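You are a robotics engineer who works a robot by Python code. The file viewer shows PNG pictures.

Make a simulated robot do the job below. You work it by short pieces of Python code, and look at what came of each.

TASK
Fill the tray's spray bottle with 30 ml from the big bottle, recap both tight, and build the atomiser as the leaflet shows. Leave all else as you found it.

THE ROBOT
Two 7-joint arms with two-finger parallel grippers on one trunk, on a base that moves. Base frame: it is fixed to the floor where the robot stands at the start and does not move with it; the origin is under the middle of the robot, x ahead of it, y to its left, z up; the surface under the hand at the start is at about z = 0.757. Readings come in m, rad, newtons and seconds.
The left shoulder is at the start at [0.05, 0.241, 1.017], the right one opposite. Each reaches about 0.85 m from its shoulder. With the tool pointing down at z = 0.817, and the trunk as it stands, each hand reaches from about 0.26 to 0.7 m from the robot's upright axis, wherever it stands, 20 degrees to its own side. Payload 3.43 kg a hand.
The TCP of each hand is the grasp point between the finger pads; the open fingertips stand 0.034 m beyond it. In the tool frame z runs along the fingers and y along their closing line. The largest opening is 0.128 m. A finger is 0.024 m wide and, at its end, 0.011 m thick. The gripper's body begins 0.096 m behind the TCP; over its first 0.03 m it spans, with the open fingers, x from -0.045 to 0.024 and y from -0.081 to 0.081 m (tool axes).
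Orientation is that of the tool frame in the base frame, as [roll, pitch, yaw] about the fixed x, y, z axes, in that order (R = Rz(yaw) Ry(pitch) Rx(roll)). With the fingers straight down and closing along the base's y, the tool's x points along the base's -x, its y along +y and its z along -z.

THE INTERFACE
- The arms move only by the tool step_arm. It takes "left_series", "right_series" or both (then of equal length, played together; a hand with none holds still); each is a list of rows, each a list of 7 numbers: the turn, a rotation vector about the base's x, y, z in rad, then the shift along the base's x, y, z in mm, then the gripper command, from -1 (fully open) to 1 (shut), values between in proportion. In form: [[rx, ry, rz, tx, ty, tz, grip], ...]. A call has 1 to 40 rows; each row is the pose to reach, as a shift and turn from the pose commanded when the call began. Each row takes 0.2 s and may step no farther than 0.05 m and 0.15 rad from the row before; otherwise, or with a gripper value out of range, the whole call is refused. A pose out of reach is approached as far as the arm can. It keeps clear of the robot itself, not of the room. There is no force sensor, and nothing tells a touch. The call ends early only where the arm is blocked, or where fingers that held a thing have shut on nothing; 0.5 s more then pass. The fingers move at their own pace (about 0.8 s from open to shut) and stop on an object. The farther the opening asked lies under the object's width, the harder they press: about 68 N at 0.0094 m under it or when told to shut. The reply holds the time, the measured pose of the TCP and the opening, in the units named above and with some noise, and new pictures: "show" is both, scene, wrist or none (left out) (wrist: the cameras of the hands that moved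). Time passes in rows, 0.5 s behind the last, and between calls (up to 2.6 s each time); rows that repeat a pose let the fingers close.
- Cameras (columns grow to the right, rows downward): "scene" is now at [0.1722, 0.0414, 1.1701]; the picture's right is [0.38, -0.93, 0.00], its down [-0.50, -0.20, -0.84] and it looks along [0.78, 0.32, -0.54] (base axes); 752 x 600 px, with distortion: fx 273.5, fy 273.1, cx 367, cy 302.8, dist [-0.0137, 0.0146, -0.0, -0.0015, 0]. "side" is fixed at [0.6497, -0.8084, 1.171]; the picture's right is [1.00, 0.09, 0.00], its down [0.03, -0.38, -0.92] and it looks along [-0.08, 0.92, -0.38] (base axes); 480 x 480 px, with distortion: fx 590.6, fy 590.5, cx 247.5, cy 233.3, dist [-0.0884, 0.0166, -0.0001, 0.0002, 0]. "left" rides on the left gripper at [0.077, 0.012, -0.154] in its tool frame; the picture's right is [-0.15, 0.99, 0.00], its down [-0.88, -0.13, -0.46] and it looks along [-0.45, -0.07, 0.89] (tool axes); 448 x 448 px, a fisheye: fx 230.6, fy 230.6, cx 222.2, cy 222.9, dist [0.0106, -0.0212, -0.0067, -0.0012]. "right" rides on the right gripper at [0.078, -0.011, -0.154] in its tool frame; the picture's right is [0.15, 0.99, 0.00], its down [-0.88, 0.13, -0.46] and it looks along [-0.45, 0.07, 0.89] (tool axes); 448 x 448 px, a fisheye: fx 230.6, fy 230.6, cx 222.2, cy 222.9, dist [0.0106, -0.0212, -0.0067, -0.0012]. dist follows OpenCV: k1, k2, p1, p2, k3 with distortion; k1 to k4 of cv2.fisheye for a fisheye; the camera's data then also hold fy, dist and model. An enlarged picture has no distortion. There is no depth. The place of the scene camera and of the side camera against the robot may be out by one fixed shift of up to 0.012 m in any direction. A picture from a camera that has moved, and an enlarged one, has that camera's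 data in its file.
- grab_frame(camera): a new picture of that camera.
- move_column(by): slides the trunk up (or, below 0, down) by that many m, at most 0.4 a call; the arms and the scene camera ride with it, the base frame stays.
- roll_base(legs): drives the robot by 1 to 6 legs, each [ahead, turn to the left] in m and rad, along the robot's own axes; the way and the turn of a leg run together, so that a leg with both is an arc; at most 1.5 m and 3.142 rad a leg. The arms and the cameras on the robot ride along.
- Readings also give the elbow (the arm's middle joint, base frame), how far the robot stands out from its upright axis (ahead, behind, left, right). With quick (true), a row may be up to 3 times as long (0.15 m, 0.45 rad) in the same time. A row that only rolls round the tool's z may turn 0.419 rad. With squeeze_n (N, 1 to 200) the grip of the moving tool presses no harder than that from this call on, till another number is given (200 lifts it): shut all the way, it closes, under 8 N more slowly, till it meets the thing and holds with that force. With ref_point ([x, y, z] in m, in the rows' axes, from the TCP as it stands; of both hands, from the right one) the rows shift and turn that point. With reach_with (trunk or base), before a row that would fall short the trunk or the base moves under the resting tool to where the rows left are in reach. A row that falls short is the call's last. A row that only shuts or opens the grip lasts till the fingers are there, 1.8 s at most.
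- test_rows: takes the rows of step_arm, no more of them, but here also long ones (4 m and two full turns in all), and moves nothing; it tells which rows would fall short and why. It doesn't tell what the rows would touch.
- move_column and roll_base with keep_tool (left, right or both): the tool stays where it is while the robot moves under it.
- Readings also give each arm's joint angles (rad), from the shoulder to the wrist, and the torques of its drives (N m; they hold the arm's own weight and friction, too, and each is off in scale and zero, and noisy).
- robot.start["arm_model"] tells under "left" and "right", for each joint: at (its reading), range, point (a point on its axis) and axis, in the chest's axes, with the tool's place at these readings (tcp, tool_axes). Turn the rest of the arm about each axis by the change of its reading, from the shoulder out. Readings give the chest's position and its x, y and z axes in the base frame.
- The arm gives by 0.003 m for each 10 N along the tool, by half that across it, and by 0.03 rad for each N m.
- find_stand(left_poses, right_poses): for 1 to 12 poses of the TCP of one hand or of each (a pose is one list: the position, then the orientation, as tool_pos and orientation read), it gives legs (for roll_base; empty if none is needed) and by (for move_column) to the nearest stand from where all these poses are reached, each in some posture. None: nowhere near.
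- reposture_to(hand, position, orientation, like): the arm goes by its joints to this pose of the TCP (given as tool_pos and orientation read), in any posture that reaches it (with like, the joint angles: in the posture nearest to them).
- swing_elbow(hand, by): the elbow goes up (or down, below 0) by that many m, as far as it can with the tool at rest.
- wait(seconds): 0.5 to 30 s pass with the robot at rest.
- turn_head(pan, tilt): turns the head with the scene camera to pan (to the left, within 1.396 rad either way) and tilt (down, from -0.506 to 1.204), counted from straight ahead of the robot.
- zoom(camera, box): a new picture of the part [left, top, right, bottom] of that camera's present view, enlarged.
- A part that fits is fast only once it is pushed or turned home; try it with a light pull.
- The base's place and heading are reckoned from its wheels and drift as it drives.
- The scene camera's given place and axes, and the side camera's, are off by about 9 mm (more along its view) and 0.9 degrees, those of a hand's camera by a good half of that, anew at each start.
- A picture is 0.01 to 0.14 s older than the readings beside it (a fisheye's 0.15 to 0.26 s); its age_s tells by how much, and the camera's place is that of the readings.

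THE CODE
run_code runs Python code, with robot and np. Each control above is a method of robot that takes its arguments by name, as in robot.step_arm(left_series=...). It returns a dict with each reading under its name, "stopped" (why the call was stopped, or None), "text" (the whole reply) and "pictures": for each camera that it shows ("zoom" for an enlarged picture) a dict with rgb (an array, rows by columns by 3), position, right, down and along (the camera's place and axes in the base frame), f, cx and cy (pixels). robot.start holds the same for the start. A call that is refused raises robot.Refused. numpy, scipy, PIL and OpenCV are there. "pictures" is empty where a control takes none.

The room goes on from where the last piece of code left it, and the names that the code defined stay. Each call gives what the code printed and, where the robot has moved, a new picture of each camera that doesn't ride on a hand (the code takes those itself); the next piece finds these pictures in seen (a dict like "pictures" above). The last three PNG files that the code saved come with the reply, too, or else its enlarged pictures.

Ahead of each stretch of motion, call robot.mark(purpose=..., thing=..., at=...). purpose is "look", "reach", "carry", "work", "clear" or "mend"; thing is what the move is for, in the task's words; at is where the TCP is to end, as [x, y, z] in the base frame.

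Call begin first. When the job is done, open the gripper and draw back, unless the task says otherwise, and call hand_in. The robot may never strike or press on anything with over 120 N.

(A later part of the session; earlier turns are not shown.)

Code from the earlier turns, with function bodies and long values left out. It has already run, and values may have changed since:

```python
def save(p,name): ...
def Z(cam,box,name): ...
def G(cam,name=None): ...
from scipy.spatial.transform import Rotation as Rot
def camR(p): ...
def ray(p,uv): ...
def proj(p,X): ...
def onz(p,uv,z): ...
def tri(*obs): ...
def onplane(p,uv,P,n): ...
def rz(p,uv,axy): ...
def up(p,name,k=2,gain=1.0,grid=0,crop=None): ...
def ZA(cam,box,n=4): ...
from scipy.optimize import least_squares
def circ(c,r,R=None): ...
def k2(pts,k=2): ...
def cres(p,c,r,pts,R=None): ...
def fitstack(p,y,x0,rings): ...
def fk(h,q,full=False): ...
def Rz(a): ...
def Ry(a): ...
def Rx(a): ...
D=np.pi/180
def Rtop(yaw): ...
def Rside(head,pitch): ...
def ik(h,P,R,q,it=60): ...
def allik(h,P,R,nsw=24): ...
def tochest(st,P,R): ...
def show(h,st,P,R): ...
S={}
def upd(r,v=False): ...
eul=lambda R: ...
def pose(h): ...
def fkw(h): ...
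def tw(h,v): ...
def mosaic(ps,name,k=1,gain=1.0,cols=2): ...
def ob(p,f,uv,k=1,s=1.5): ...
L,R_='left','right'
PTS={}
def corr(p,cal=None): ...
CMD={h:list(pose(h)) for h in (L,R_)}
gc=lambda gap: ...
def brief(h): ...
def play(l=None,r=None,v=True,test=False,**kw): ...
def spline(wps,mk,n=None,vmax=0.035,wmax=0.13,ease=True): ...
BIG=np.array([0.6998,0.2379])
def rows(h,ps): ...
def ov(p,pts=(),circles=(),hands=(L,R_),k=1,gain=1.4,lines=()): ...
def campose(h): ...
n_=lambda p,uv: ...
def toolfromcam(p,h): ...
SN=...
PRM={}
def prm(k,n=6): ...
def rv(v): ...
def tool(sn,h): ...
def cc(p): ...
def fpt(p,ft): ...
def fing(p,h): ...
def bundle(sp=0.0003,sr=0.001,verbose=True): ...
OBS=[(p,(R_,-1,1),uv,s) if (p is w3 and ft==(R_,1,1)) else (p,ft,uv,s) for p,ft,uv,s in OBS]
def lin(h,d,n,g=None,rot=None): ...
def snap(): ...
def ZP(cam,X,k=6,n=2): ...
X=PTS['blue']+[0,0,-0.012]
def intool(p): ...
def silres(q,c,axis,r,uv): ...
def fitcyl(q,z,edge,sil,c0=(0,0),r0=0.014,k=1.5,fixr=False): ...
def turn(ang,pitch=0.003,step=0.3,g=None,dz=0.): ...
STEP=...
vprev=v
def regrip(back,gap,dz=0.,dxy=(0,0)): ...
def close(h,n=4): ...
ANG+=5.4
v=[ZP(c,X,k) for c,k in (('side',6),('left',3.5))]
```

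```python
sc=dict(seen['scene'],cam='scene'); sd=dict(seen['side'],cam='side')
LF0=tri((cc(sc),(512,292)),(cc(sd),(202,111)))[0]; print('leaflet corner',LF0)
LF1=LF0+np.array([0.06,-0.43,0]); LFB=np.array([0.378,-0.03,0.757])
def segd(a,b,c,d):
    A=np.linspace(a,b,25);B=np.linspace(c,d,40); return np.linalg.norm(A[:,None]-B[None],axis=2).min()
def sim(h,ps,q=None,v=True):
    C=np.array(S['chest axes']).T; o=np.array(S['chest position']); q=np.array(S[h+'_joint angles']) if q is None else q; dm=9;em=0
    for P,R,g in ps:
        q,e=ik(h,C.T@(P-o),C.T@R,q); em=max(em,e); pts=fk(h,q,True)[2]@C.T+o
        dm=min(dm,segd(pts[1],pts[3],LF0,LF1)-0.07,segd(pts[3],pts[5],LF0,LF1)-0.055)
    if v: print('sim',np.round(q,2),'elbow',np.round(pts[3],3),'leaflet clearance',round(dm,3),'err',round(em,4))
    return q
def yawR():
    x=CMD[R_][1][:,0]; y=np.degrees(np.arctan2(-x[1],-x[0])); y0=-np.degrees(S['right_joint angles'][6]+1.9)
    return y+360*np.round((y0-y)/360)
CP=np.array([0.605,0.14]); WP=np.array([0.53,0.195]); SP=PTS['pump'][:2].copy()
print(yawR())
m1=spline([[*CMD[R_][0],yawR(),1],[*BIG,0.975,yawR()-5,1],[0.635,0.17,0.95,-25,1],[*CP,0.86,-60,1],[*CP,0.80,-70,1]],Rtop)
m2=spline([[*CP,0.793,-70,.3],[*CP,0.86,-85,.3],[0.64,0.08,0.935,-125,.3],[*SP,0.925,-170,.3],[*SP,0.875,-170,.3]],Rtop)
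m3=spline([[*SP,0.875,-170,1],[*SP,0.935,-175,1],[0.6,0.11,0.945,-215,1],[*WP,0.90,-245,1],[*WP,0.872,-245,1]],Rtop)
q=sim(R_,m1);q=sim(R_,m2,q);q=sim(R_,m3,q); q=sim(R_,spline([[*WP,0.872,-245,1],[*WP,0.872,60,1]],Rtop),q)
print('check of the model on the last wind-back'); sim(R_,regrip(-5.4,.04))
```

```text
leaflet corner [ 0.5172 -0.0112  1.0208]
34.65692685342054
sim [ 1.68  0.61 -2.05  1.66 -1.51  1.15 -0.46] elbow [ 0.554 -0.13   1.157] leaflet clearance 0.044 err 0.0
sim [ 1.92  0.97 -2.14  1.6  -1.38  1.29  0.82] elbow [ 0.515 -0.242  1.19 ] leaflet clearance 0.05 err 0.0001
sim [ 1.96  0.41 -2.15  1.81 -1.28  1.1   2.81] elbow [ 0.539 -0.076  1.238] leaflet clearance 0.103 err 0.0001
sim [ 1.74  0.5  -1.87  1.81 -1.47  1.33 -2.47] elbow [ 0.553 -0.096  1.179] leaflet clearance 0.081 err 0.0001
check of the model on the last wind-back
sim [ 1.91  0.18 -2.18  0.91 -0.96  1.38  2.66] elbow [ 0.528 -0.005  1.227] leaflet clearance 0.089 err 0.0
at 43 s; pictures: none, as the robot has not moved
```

```python
RBIG=CMD[R_][0].copy(); LBIG=[CMD[L][0].copy(),CMD[L][1].copy()]
m1=spline([[*CMD[R_][0],yawR(),1],[*RBIG[:2],0.975,yawR()-5,1],[0.635,0.17,0.95,-25,1],[*CP,0.86,-60,1],[*CP,0.803,-70,1]],Rtop,vmax=0.028)
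m1+=[(np.array([*CP,z]),Rtop(-70),1.) for z in (0.797,0.7945)]
robot.mark(purpose='carry',thing="big bottle's cap",at=[*CP,0.7945])
play(r=m1)
snap()
v=[ZP(c,[*BIG,0.905],k) for c,k in (('side',6),('left',4),('scene',6))]+[ZP('side',[*CP,0.77],6)]
vneck=v
mosaic([ov(v[0],hands=(),k=2,gain=1.2),ov(v[1],hands=(),k=2,gain=1.2)],'a.png')
mosaic([ov(v[2],hands=(),gain=1.2),ov(v[3],circles=[([*CP,0.757],.014)],k=1.5)],'b.png')
```

```text
R t 47.5 [0.6042 0.1392 0.7939] err mm [-0.8 -0.8 -0.6] rot [-0.003  0.004  0.006] gap 0.0274 q [ 1.66  0.61 -2.04  1.66 -1.52  1.15 -0.47] tq [14.41, -0.78, 6.31, 0.0, -0.03, 0.1, 0.19] elb [ 0.558 -0.128  1.15 ]
at 48 s; pictures: scene, side, a.png, b.png
```

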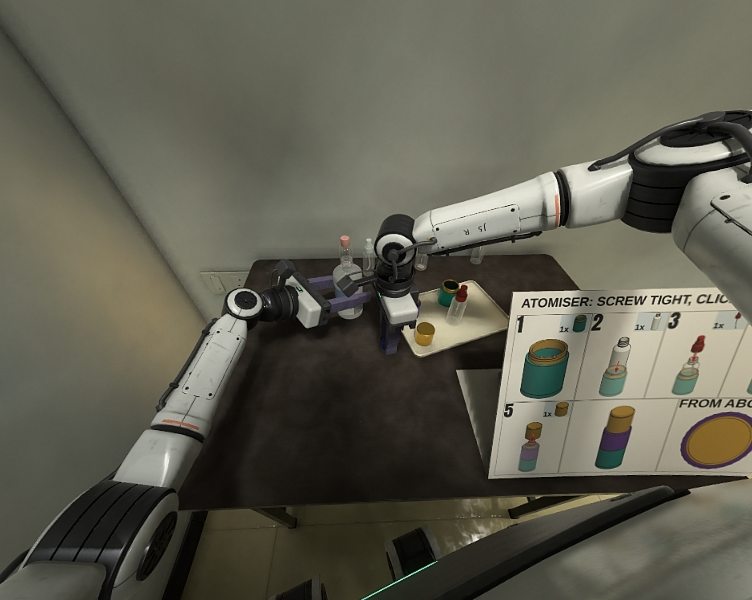

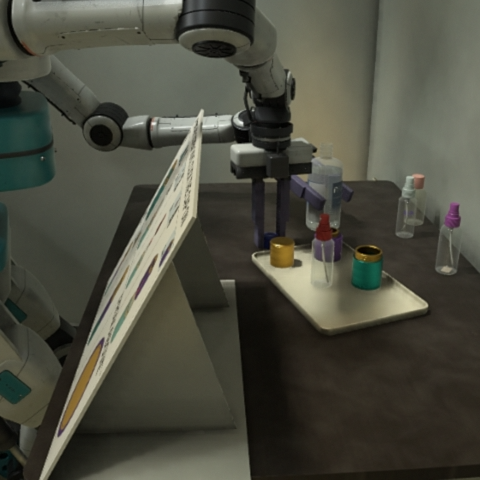

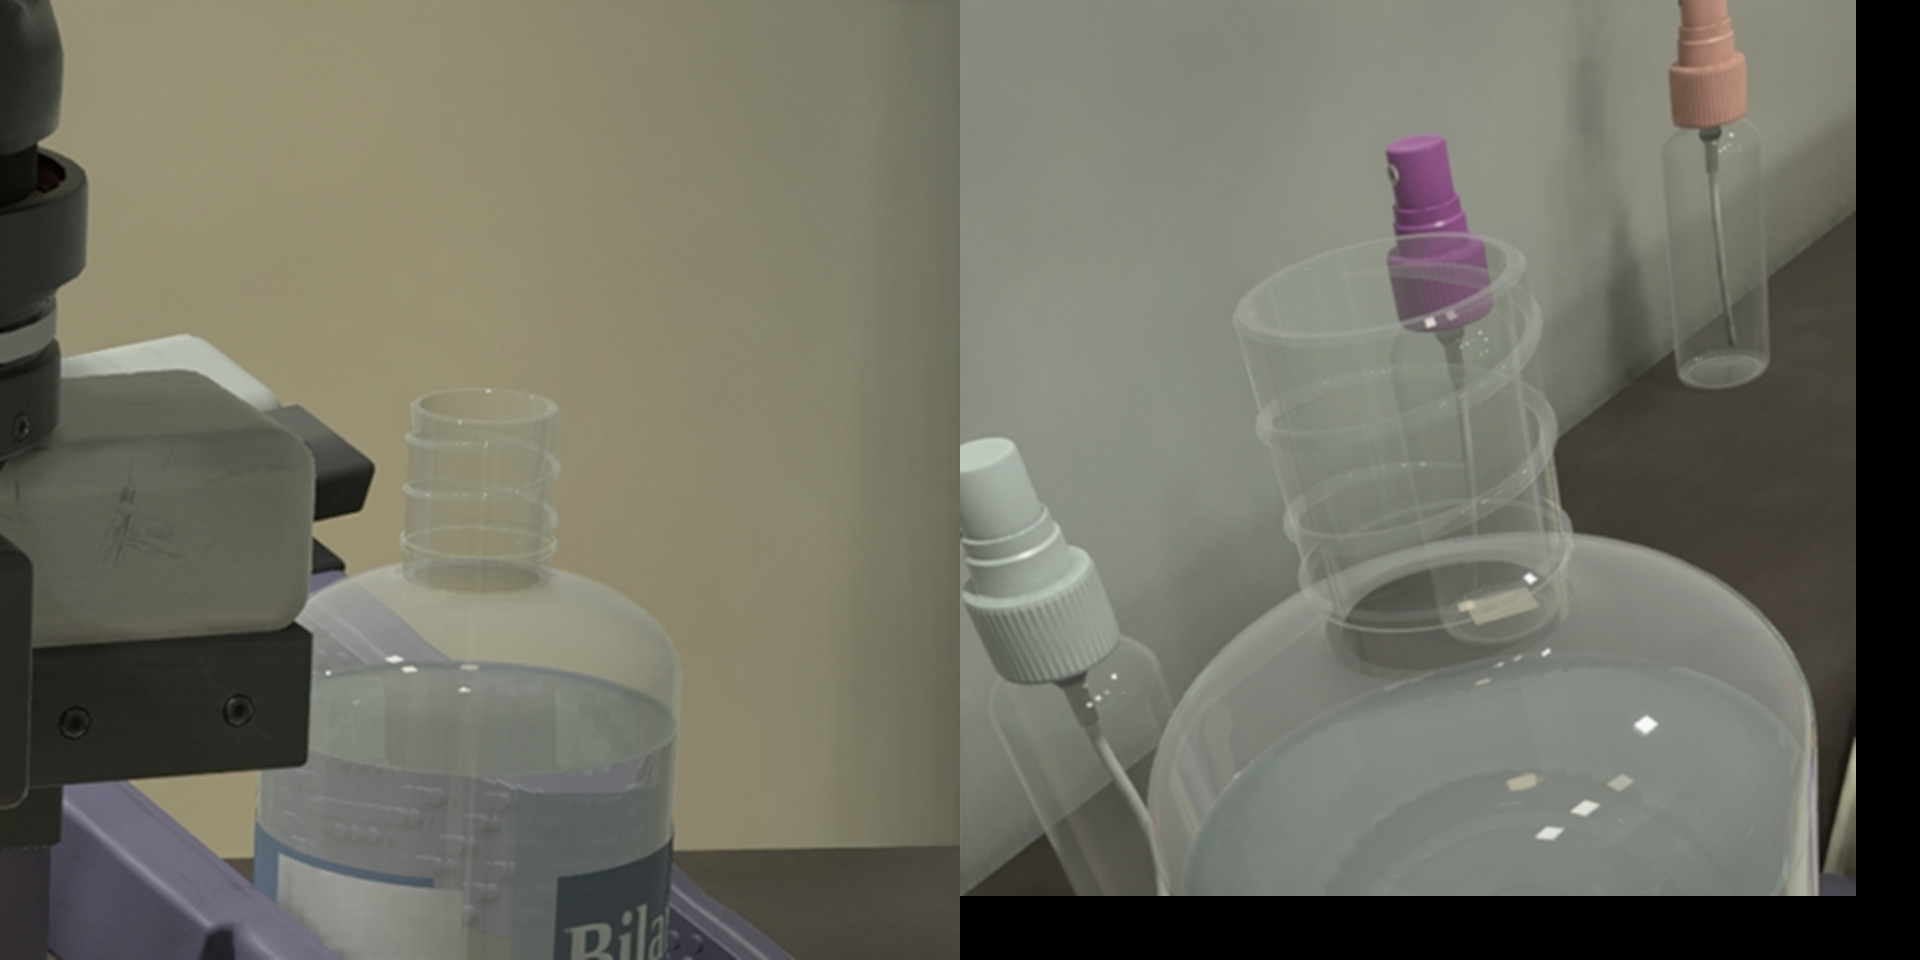

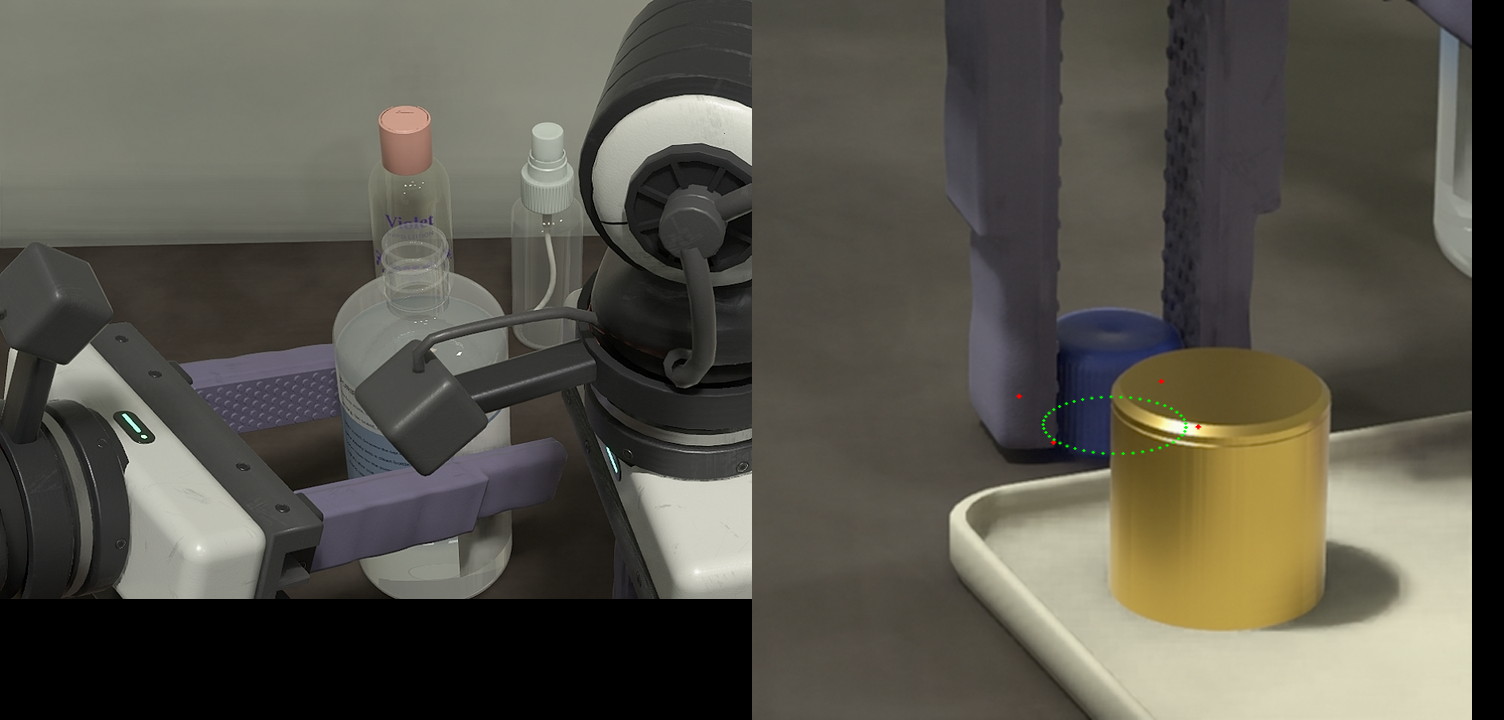

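```python
hold=lambda h,g,n:[(CMD[h][0],CMD[h][1],g)]*n
g=gc(.042)
m2=hold(R_,g,3)+spline([[*CMD[R_][0],-70,g],[*CP,0.86,-82,g],[0.64,0.08,0.93,-125,g],[*SP,0.922,-170,g],[*SP,0.8745,-175,g]],Rtop)
gl=gc(.095)
l2=hold(L,gl,5)+spline([[*CMD[L][0],-45,20,gl],[0.635,0.302,0.83,-45,20,gl],[0.54,0.315,0.82,-48,20,gl],[0.465,0.275,0.805,-50,20,gc(.07)]],Rside,n=len(m2)-5)
sim(R_,m2); sim(L,l2)
robot.mark(purpose='reach',thing='spray bottle',at=[*SP,0.8745])
play(l2,m2)
snap()
X=PTS['pump']+[0,0,-0.025]
v=[ZP(c,X,k) for c,k in (('scene',6),('side',6),('right',5))]
mosaic([ov(v[0],[PTS['pump']]),ov(v[1],[PTS['pump']],k=1.5)],'a.png')
mosaic([ov(v[2],[PTS['pump']],k=1.5)],'b.png',cols=1)
```

```text
sim [ 1.91  0.98 -2.13  1.6  -1.39  1.29  0.9 ] elbow [ 0.515 -0.242  1.189] leaflet clearance 0.041 err 0.0001
sim [ 0.04  0.33 -0.37  1.87  1.34 -1.03  2.07] elbow [0.025 0.437 0.842] leaflet clearance 0.366 err 0.0
L t 52.7 [0.4634 0.2758 0.8052] err mm [-1.6  0.8  0.2] rot [-0.002 -0.     0.   ] gap 0.0701 q [ 0.04  0.35 -0.37  1.87  1.35 -1.01  2.07] tq [6.26, 0.27, 2.07, 6.88, 0.58, 0.57, 0.01] elb [0.023 0.441 0.842]
R t 52.7 [ 0.6883 -0.0101  0.873 ] err mm [-1.8  0.6 -1.5] rot [-0.006  0.003 -0.003] gap 0.0421 q [ 1.9   0.98 -2.12  1.61 -1.39  1.3   0.92] tq [13.1, -1.95, 6.73, -0.04, -0.14, -0.04, 0.15] elb [ 0.516 -0.241  1.188]
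at 53 s; pictures: scene, side, a.png, b.png
```

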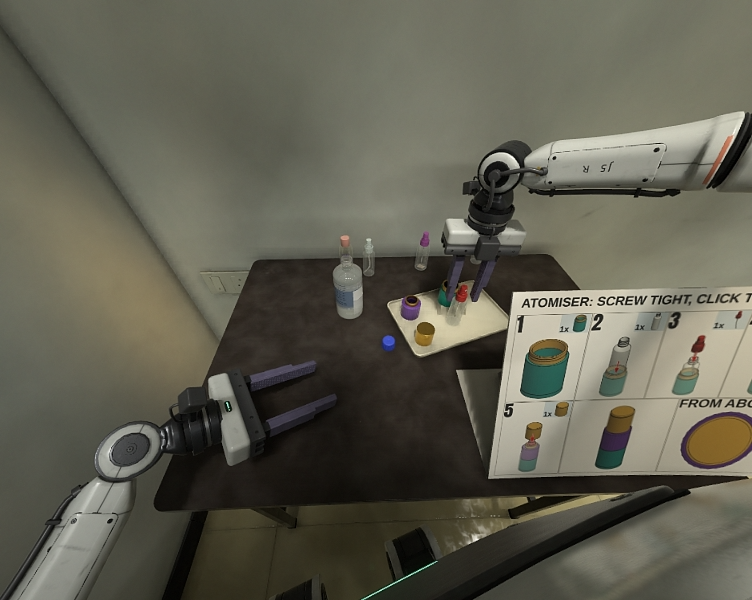

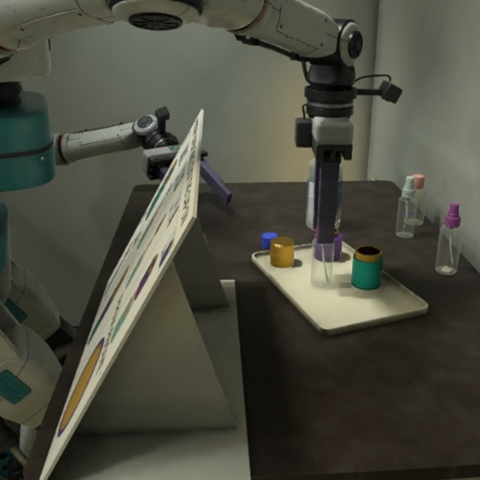

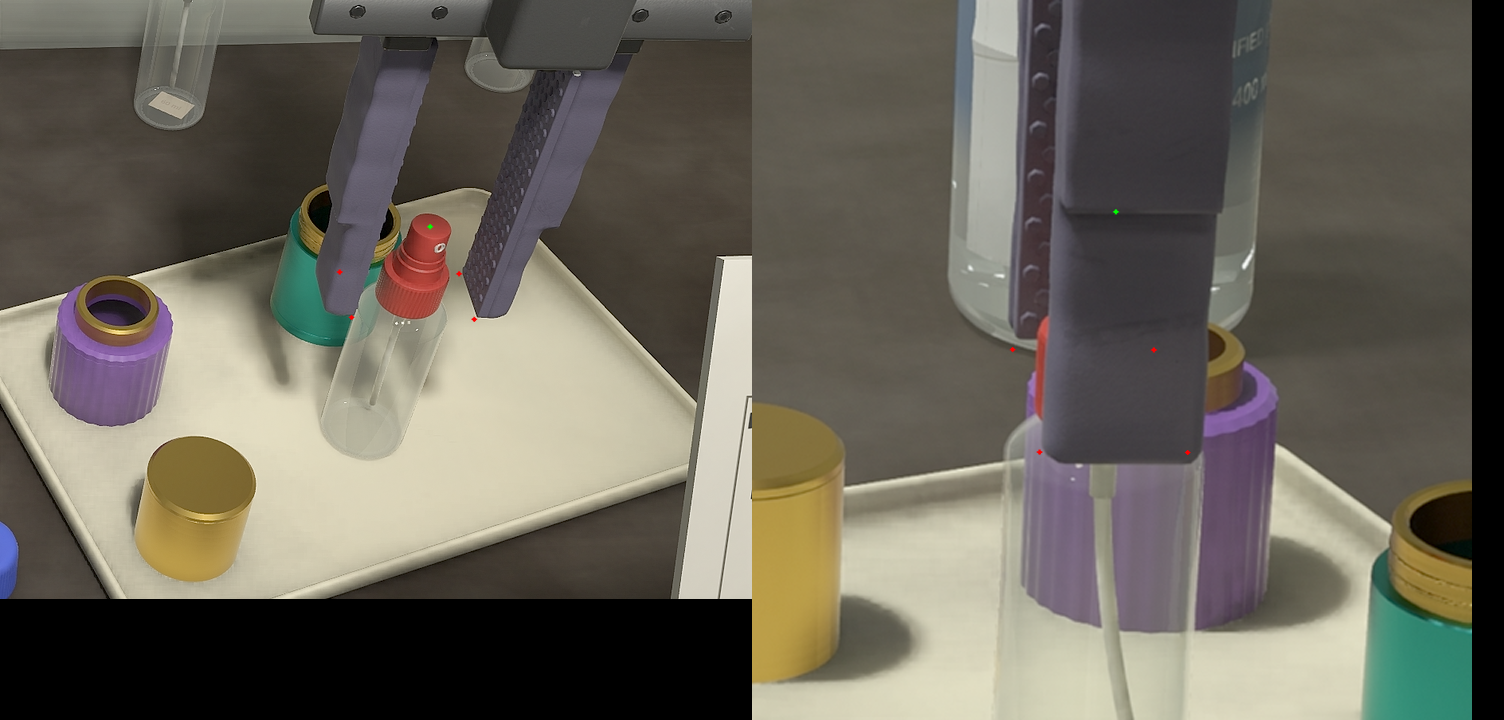

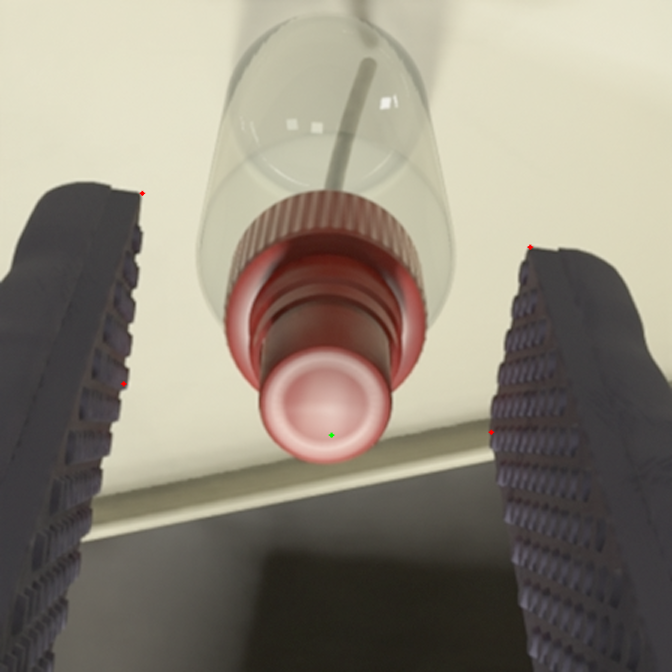

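```python
def local(sn,sp=0.0015,sr=0.002):
    O=[o for o in OBS if o[0]['sn']==sn]; new=sorted({o[1] for o in O if isinstance(o[1],str) and 'P'+o[1] not in PRM})
    for n in new: PRM['P'+n]=tri(*[(cc(o[0]),o[2]) for o in O if o[1]==n])[0]
    def f(v):
        PRM[('d',sn,L)]=v[:6];PRM[('d',sn,R_)]=v[6:12]
        for i,n in enumerate(new): PRM['P'+n]=v[12+3*i:15+3*i]
        return np.concatenate([(proj(cc(p),PRM['P'+ft] if isinstance(ft,str) else fpt(p,ft))-uv)/s for p,ft,uv,s in O]+[v[:12]/np.array(([sr]*3+[sp]*3)*2)])
    s=least_squares(f,np.concatenate([np.zeros(12)]+[PRM['P'+n] for n in new]),x_scale=1e-3); r=f(s.x)
    print('res',np.round(r[:-12],1))
    for n in new: PTS[n]=PRM['P'+n].copy(); print(n,PTS[n])
    for h in (L,R_): print(h,tool(sn,h)[0],'true-cmd mm',np.round(1000*(tool(sn,h)[0]-SN[sn]['cmd'][h][0]),1),'rot',np.round(Rot.from_matrix(tool(sn,h)[1]@SN[sn]['cmd'][h][1].T).as_rotvec(),3))
ob(v[0],(R_,-1,1),(479,317));ob(v[0],(R_,1,1),(463,271),s=2);ob(v[0],(R_,-1,-1),(353,314),s=2)
ob(v[1],(R_,-1,-1),(1021-752,339),1.5,2);ob(v[2],'pump',(325,405),1.5,2);ob(v[2],(R_,1,-1),(142,193),1.5);ob(v[2],(R_,1,1),(530,248),1.5)
sn=max(SN); local(sn)
P,R=tool(sn,R_); print('pump top in tool',R.T@(PTS['pump']-P),'world',PTS['pump']-P)
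zt=(R.T@(PTS['pump']-P))[2]
print(fitcyl(intool(v[2]),zt+0.0342,[(330,190),(280,203),(390,212)],[(228,295),(426,295)],r0=.0115))
```

```text
res [-0.2 -0.8  0.2 -0.4  1.2 -0.1 -4.5 -0.8 -0.3  2.7 -0.1 -0.1 -0.1 -0.6]
left [0.4627 0.2758 0.8054] true-cmd mm [-2.3  0.8  0.4] rot [-0.002 -0.    -0.001]
right [ 0.6879 -0.0108  0.8755] true-cmd mm [-2.2 -0.1  1. ] rot [-0.005  0.002 -0.003]
pump top in tool [0.0022 0.     0.0034] world [ 0.0022  0.0001 -0.0034]
(array([0.0028, 0.0002, 0.0112]), 0.27)
at 53 s; pictures: none, as the robot has not moved
```

```python
vcol=v
robot.mark(purpose='reach',thing='spray bottle',at=[SP[0]+0.0018,SP[1],0.873])
ps=lin(R_,[0.002,0.0002,-0.0018],1,gc(.032)); ps+=[(ps[0][0],ps[0][1],1.)]
play(r=ps,squeeze_n=55)
P=CMD[R_][0]; ZS=P[2]-0.0042
m3=spline([[*P,-175,1],[*P[:2],0.935,-178,1],[0.61,0.10,0.955,-210,1],[*WP,0.905,-240,1],[*WP,ZS+0.005,-240,1]],Rtop,vmax=0.028)+[(np.array([*WP,ZS]),Rtop(-240),1.)]
dl=np.array([np.cos(-50*D),np.sin(-50*D)]); LW=np.r_[WP-0.008*dl,0.795]
l3=spline([[*CMD[L][0],-50,20,gc(.07)],[*LW,-50,20,gc(.06)]],Rside,n=7); l3=hold(L,gc(.07),len(m3)-7)+l3
sim(R_,m3)
robot.mark(purpose='carry',thing='spray bottle',at=[*WP,ZS])
play(l3,m3)
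snap()
X=np.r_[WP,0.815]
v=[ZP(c,X,k) for c,k in (('scene',6),('side',6),('left',2.2))]+[ZP('right',tw(R_,[0,0,0.025]),5)]
mosaic([ov(v[0]),ov(v[1],circles=[([*WP,0.757],.016)],k=1.5)],'a.png')
mosaic([ov(v[2],k=1.5),ov(v[3],k=1.5)],'b.png')
```

```text
R t 54.0 [ 0.6918 -0.0101  0.8726] err mm [-0.3  0.4 -0.1] rot [-0.002 -0.006 -0.004] gap 0.0221 q [ 1.92  0.97 -2.15  1.61 -1.39  1.28  0.92] tq [13.52, -2.66, 6.07, -0.83, -0.17, 0.07, 0.18] elb [ 0.518 -0.241  1.189]
sim [ 1.95  0.41 -2.15  1.81 -1.29  1.1   2.72] elbow [ 0.539 -0.075  1.236] leaflet clearance 0.1 err 0.0001
L t 58.4 [0.5243 0.1986 0.7955] err mm [-0.6 -2.5  0.5] rot [ 0.002  0.    -0.007] gap 0.0592 q [ 0.17  0.14 -0.53  1.7   1.15 -0.94  2.13] tq [7.76, -2.81, 1.88, 6.95, 0.61, 0.57, -0.01] elb [0.086 0.397 0.836]
R t 58.4 [0.5295 0.1956 0.8678] err mm [-0.5  0.6 -0.7] rot [-0.005 -0.001  0.003] gap 0.0221 q [ 1.95  0.4  -2.15  1.81 -1.3   1.1   2.73] tq [13.67, 0.08, 5.64, -0.66, -0.07, 0.05, 0.18] elb [ 0.539 -0.074  1.235]
at 58 s; pictures: scene, side, a.png, b.png
```

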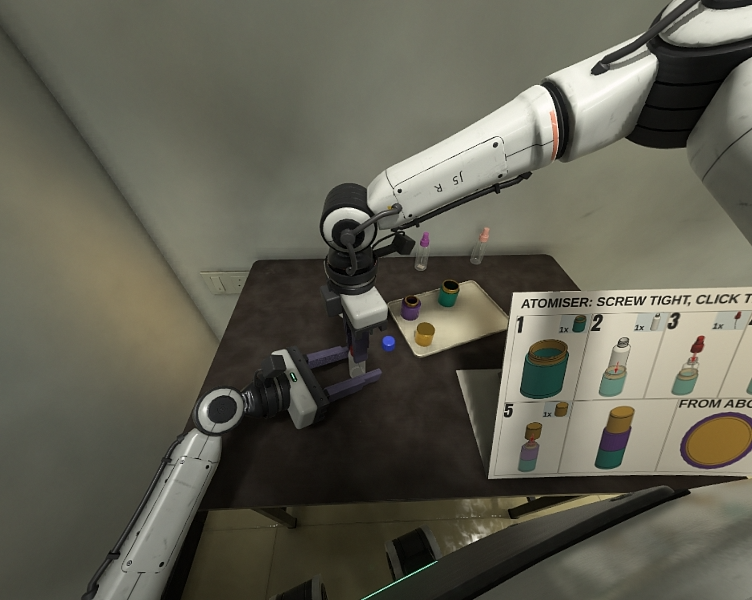

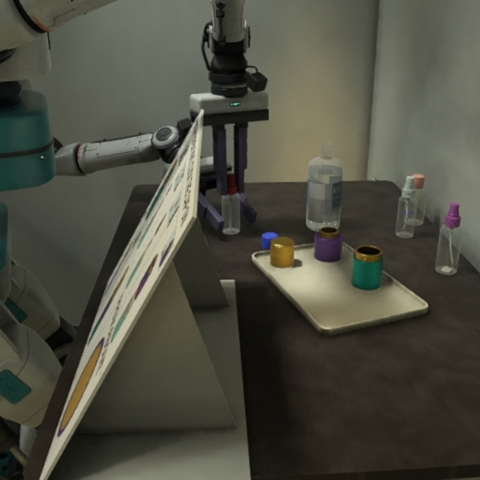

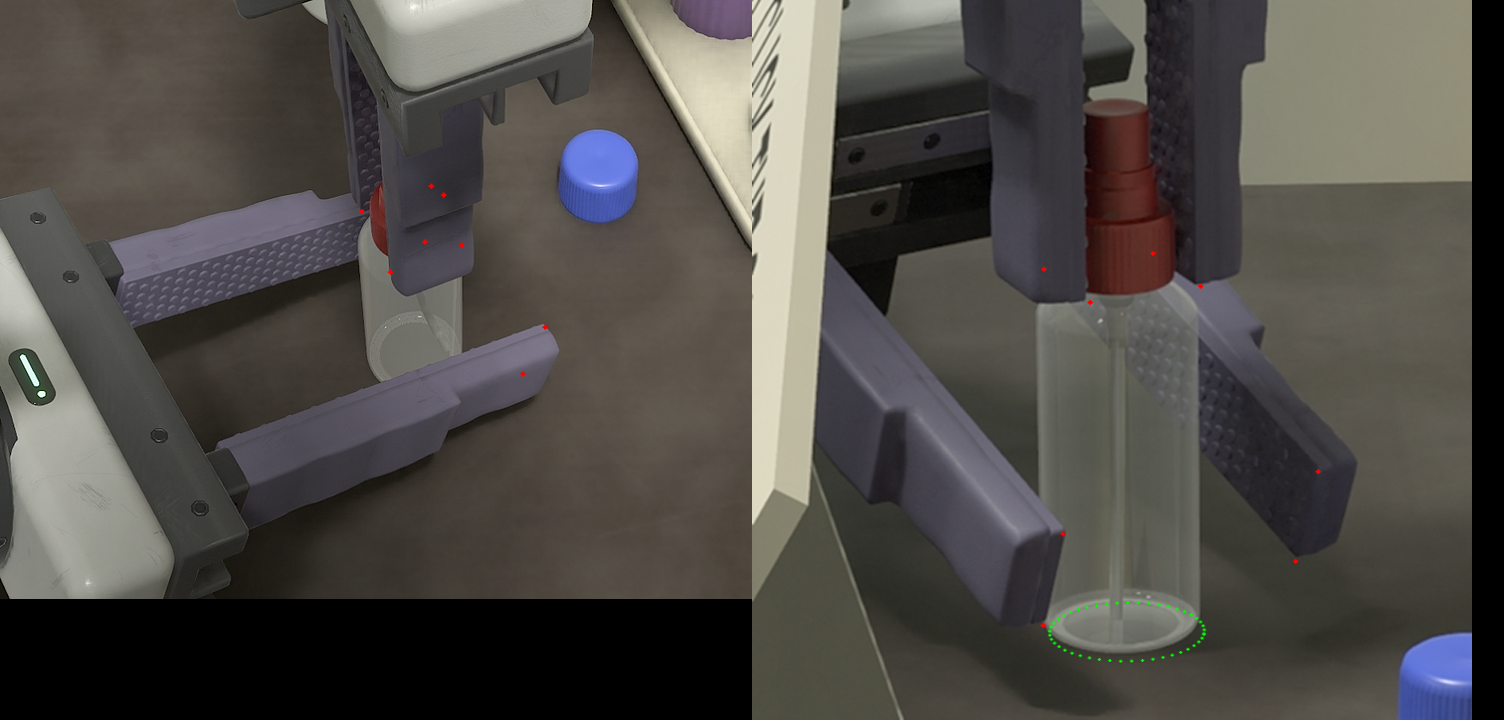

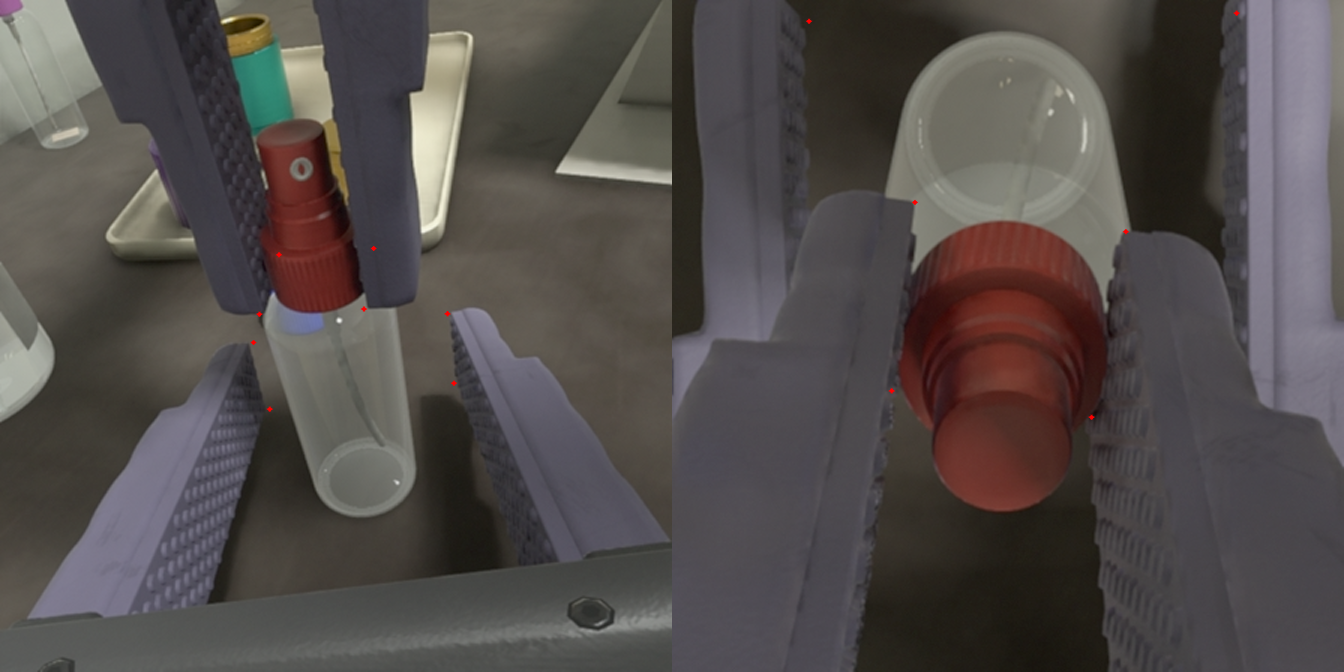

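```python
ob(v[0],(L,1,1),(544,324));ob(v[0],(R_,-1,-1),(361,209),s=2.5);ob(v[0],'bluec',(598,157),s=2)
ob(v[1],(L,1,1),(1064-752,532),1.5);ob(v[1],(L,-1,1),(1045-752,623),1.5);ob(v[1],(L,-1,-1),(1298-752,556),1.5);ob(v[1],(L,1,-1),(1321-752,468),1.5,2)
ob(v[1],(R_,1,1),(1084-752,302),1.5);ob(v[1],(R_,1,-1),(1198-752,284),1.5);ob(v[1],'pumpW',(1116-752,108),1.5)
ob(v[2],'pumpW',(291,136),1.5);ob(v[2],(L,1,-1),(252,343),1.5,1);ob(v[2],(L,1,1),(449,313),1.5,1);ob(v[2],(R_,-1,-1),(258,313),1.5);ob(v[2],(R_,-1,1),(367,308),1.5)
ob(v[3],'pumpW',(1002-672,451),1.5);ob(v[3],(R_,1,-1),(914-672,202),1.5);ob(v[3],(R_,1,1),(1126-672,232),1.5)
PRM['Pbluec']=np.r_[CP,0.777]
q=ZP('side',[*CP,0.77],6); mosaic([ov(q,[PRM['Pbluec']],k=1.5)],'a.png',cols=1)
bundle(.0012,.002)
sn=max(SN)
for h in (L,R_):
    P,R=tool(sn,h); print(h,P,CMD[h][0],R.T@(PTS['pumpW']-P))
print(fitcyl(cc(v[2]),0.79,[],[(277,370),(403,360)],c0=WP,r0=.016))
print(fitcyl(cc(v[1]),0.79,[],[(1039-752,400),(1198-752,400)],c0=WP,r0=.016))
print(fitcyl(cc(v[0]),0.79,[],[(363,310),(463,310)],c0=WP,r0=.016,k=1))
```

```text
read cost 57.6 rms 1.6865081000524242
Cscene [-0.0002  0.0046  0.018  -0.0089  0.0058 -0.0036]
Cside [ 0.0019  0.004   0.0034  0.0038 -0.0057 -0.    ]
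FG [-0.0003  0.      0.0001 -0.0002]
Cleft [-0.0036 -0.0007  0.0054 -0.0031  0.0023 -0.0011]
Xleft [-0.0005 -0.     -0.0008 -0.0003  0.0001 -0.0008]
('d', 0, 'left') [-0.0001 -0.0003 -0.0001 -0.0004  0.0007  0.0002]
('d', 1, 'left') [-0.0001  0.0007 -0.0004 -0.0004 -0.0006 -0.0006]
('d', 8, 'left') [ 0.  0. -0.  0. -0. -0.]
('d', 9, 'left') [-0.     -0.0002  0.0004  0.0002 -0.      0.0003]
Cright [ 0.0018  0.0015  0.0013 -0.0056  0.0019  0.0076]
Xright [ 0.0005 -0.0004 -0.0007  0.      0.0001 -0.0001]
('d', 0, 'right') [ 0.0003  0.0004  0.0002 -0.0001  0.0006 -0.0005]
('d', 1, 'right') [ 0.0007 -0.0003  0.0008  0.0011 -0.0003 -0.0005]
('d', 8, 'right') [ 0.0001 -0.0005 -0.0004 -0.0002 -0.0003  0.0015]
('d', 9, 'right') [ 0.0003 -0.0002 -0.0003 -0.0001 -0.     -0.0002]
Pblue [0.6997 0.2383 0.921 ]
Pbluec [0.7645 0.1358 0.5591]
Pgold [0.6282 0.0605 0.7991]
Pmagenta [0.8933 0.0616 0.8704]
Ppink [0.8769 0.2769 0.8501]
Ppump [ 0.6907 -0.0104  0.8714]
PpumpW [0.529  0.1961 0.8685]
Psleeve [0.7034 0.0916 0.8072]
Pteal [ 0.7586 -0.0017  0.8147]
Pwhite [0.8493 0.2088 0.8671]
  out scene 0 ('right', -1, -1) [2.652  7.7624]
  out side 0 ('left', 1, -1) [-3.5405  3.0003]
  out left 1 ('right', -1, 1) [-11.9719   1.307 ]
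  out left 1 ('right', -1, -1) [ 7.4656 -1.077 ]
  out side 8 ('right', -1, -1) [-8.4393 -0.5568]
left [0.5239 0.1991 0.7958] [0.5249 0.2011 0.795 ] [ 0.0701 -0.002  -0.0197]
right [0.5293 0.1955 0.8678] [0.53   0.195  0.8685] [-0.0007 -0.0001 -0.0007]
(array([0.5261, 0.1984, 0.016 ]), 0.0)
(array([0.53  , 0.1859, 0.016 ]), 0.0)
(array([0.5201, 0.1941, 0.016 ]), 0.0)
at 58 s; pictures: a.png
```

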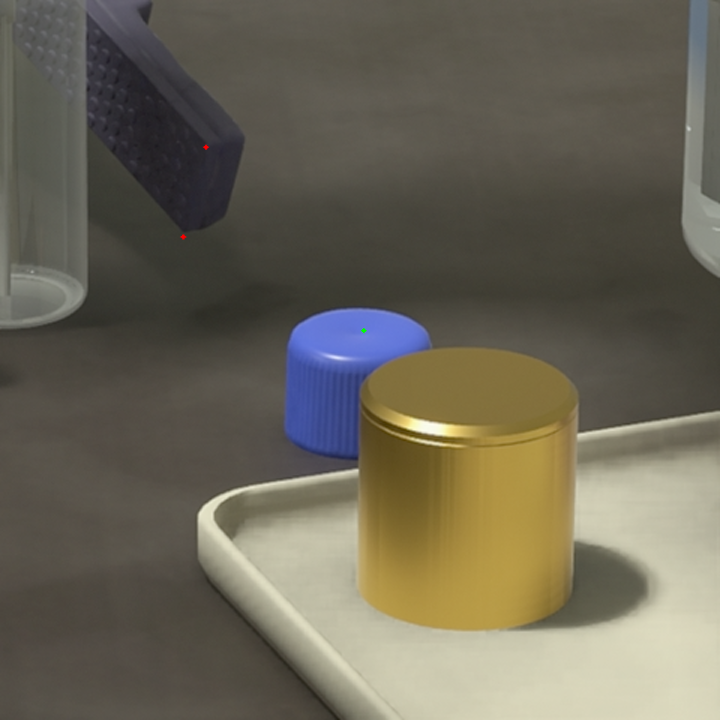

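```python
ob(q,'bluec',(359,333),1.5,2); PRM['Pbluec']=PTS['bluec']=tri(*[(cc(o[0]),o[2]) for o in OBS if o[1]=='bluec'])[0]; print(PTS['bluec'])
vW0=v
robot.mark(purpose='reach',thing='spray bottle',at=[*LW])
ps=lin(L,[0.001,0.0009,0],1,gc(.042)); ps+=[(ps[0][0],ps[0][1],1.)]
play(l=ps,squeeze_n=40)
snap(); vtight=[ZP('left',np.r_[WP,0.84],4),ZP('side',X,6)]
robot.mark(purpose='work',thing="spray bottle's pump",at=[*WP,ZS+0.003])
ANGP=0
for a in (0.10,0.3):
    play(r=turn(a,step=0.14)); ANGP+=a
snap(); v=[ZP('left',np.r_[WP,0.84],4),ZP('side',X,6)]
mosaic([ov(p,hands=(),k=1.5) for p in (vtight[0],v[0])],'a.png')
```

```text
[0.6044 0.1383 0.7769]
L t 59.9 [0.5259 0.2004 0.7965] err mm [ 0.  -1.6  1.5] rot [ 0.001  0.001 -0.007] gap 0.0311 q [ 0.17  0.14 -0.53  1.7   1.16 -0.94  2.13] tq [8.19, -2.61, 1.85, 6.89, 0.62, 0.58, -0.06] elb [0.088 0.397 0.835]
R t 60.5 [0.5295 0.1956 0.8678] err mm [-0.5  0.6 -0.7] rot [-0.002 -0.003 -0.013] gap 0.0221 q [ 1.95  0.41 -2.14  1.81 -1.31  1.11  2.65] tq [14.48, -0.93, 5.83, -0.02, -0.07, 0.23, -0.23] elb [ 0.541 -0.074  1.234]
R t 61.5 [0.5298 0.1954 0.868 ] err mm [-0.2  0.4 -0.7] rot [ 0.001 -0.003  0.008] gap 0.0221 q [ 1.92  0.42 -2.11  1.81 -1.33  1.13  2.34] tq [13.4, 0.69, 5.98, 0.18, -0.17, 0.48, -0.02] elb [ 0.543 -0.08   1.227]
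at 61 s; pictures: scene, side, a.png
```

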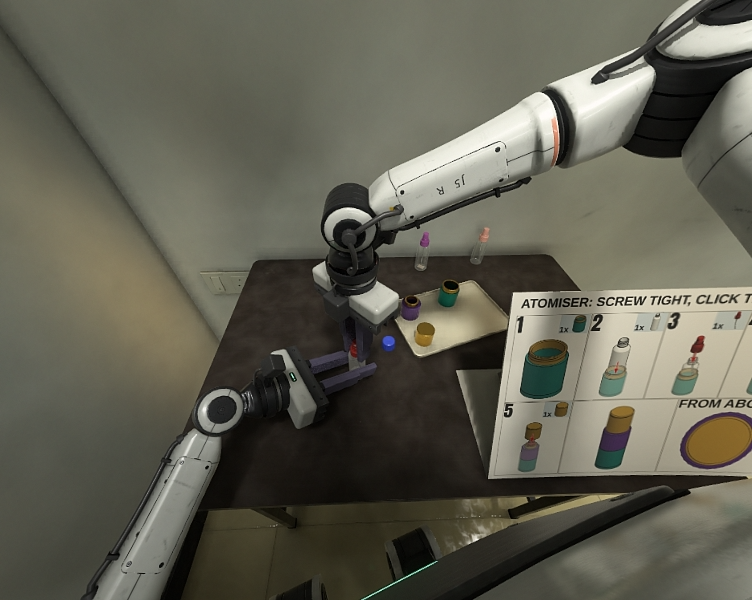

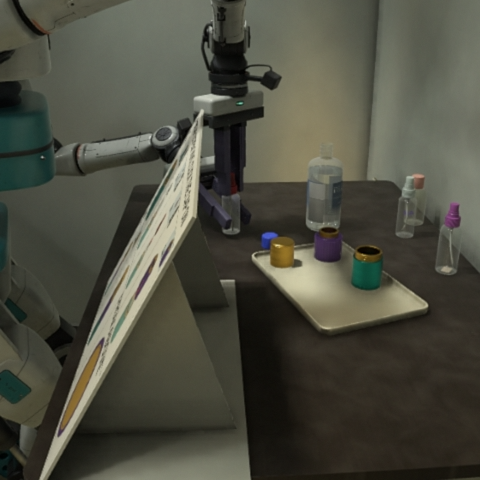

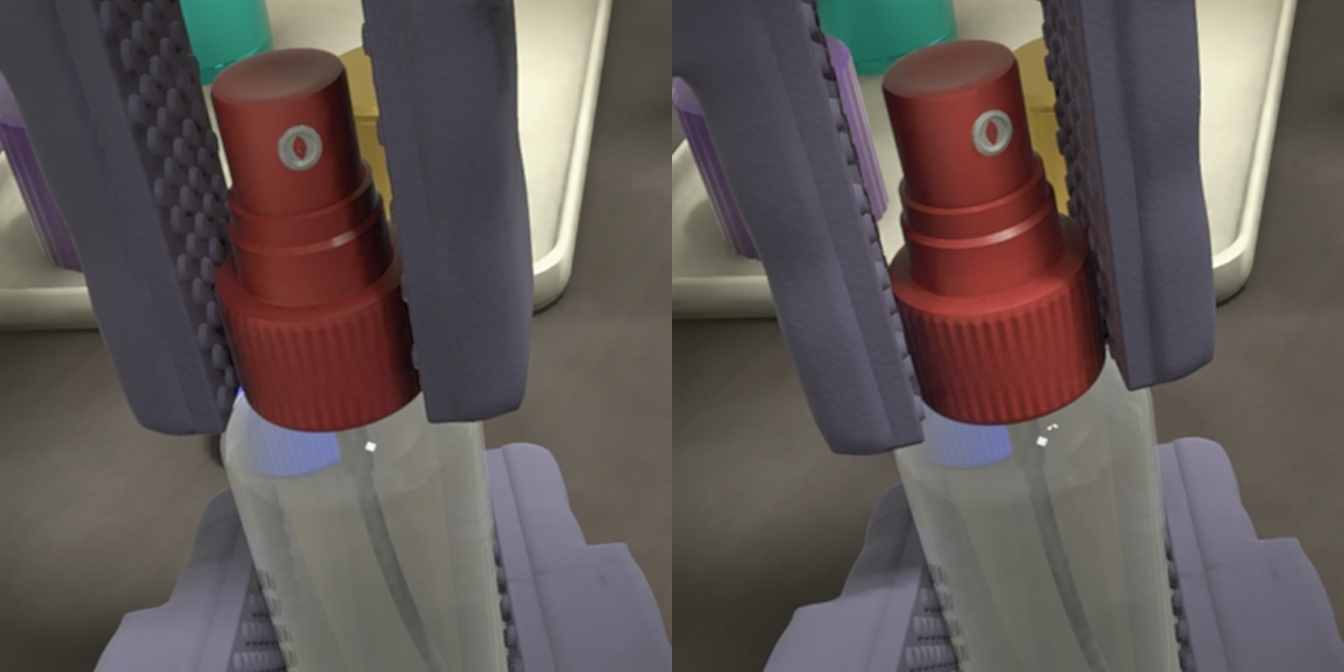

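```python
play(r=turn(5.1,pitch=0.003,dz=0.0015)); ANGP+=5.1
snap(); v=[ZP('left',np.r_[WP,0.84],4),ZP('side',X,6)]
mosaic([ov(p,hands=(),k=1.5) for p in (vtight[0],v[0],vtight[1],v[1])],'a.png')
```

```text
R t 65.3 [0.5301 0.1959 0.8715] err mm [ 0.1  0.9 -1.1] rot [0.002 0.004 0.008] gap 0.0221 q [ 1.74  0.5  -1.87  1.81 -1.48  1.33 -2.74] tq [15.17, 0.26, 6.98, 0.3, -0.26, 0.45, 0.25] elb [ 0.554 -0.094  1.175]
at 65 s; pictures: scene, side, a.png
```

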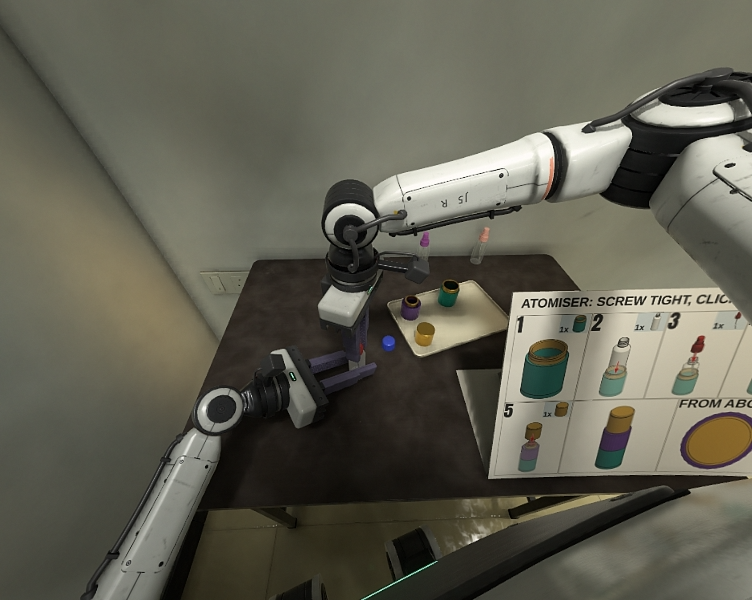

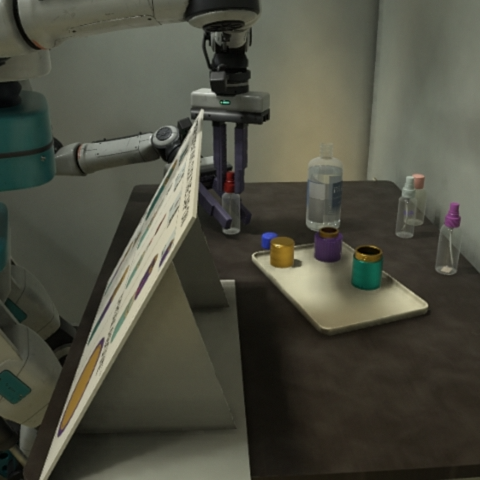

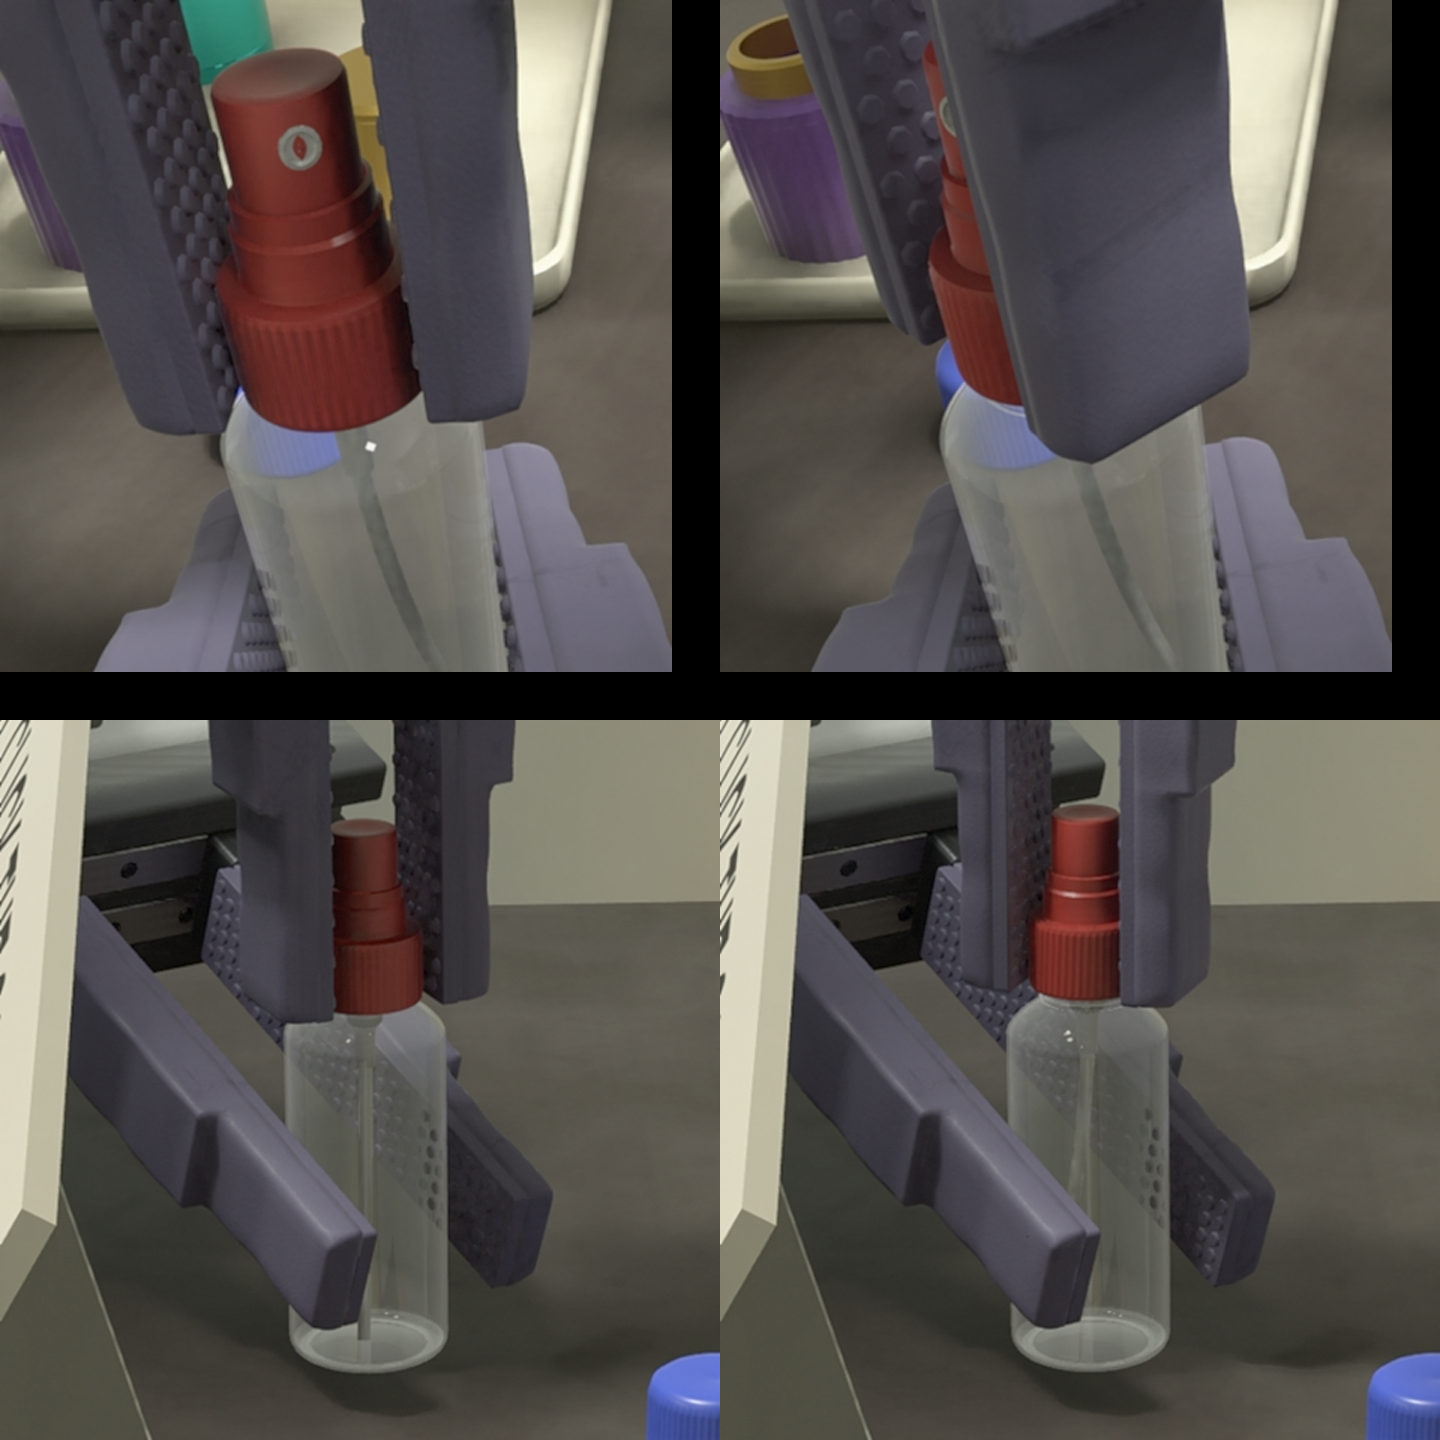

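```python
play(r=regrip(-5.45,0.038,dz=-0.0015))
play(r=close(R_,1))
play(r=turn(5.45,pitch=0.003,dz=0.003)); ANGP+=5.45
snap(); vprev=v; v=[ZP('left',np.r_[WP,0.82],2.5),ZP('side',X,6),ZP('right',tw(R_,[0,0,0.035]),5)]
mosaic([ov(p,hands=(),k=1.5) for p in (v[2],v[0],vprev[1],v[1])],'a.png')
```

```text
R t 69.1 [0.5299 0.196  0.8712] err mm [-0.1  1.   0.1] rot [ 0.    -0.    -0.004] gap 0.0381 q [ 1.96  0.41 -2.14  1.81 -1.3   1.11  2.68] tq [14.92, 0.72, 5.41, -0.63, -0.07, 0.19, 0.13] elb [ 0.541 -0.075  1.236]
R t 70.3 [0.5301 0.1958 0.8713] err mm [0.1 0.8 0.2] rot [ 0.    -0.    -0.004] gap 0.022 q [ 1.96  0.41 -2.14  1.81 -1.3   1.11  2.68] tq [13.24, 0.03, 6.05, -0.73, -0.02, 0.1, 0.22] elb [ 0.539 -0.078  1.238]
R t 74.5 [0.5306 0.195  0.8754] err mm [ 0.6  0.  -1.3] rot [-0.001  0.002  0.001] gap 0.022 q [ 1.73  0.51 -1.85  1.81 -1.48  1.34 -2.73] tq [13.77, 0.19, 5.67, 0.69, -0.17, 0.05, 0.07] elb [ 0.554 -0.099  1.176]
at 75 s; pictures: scene, side, a.png
```

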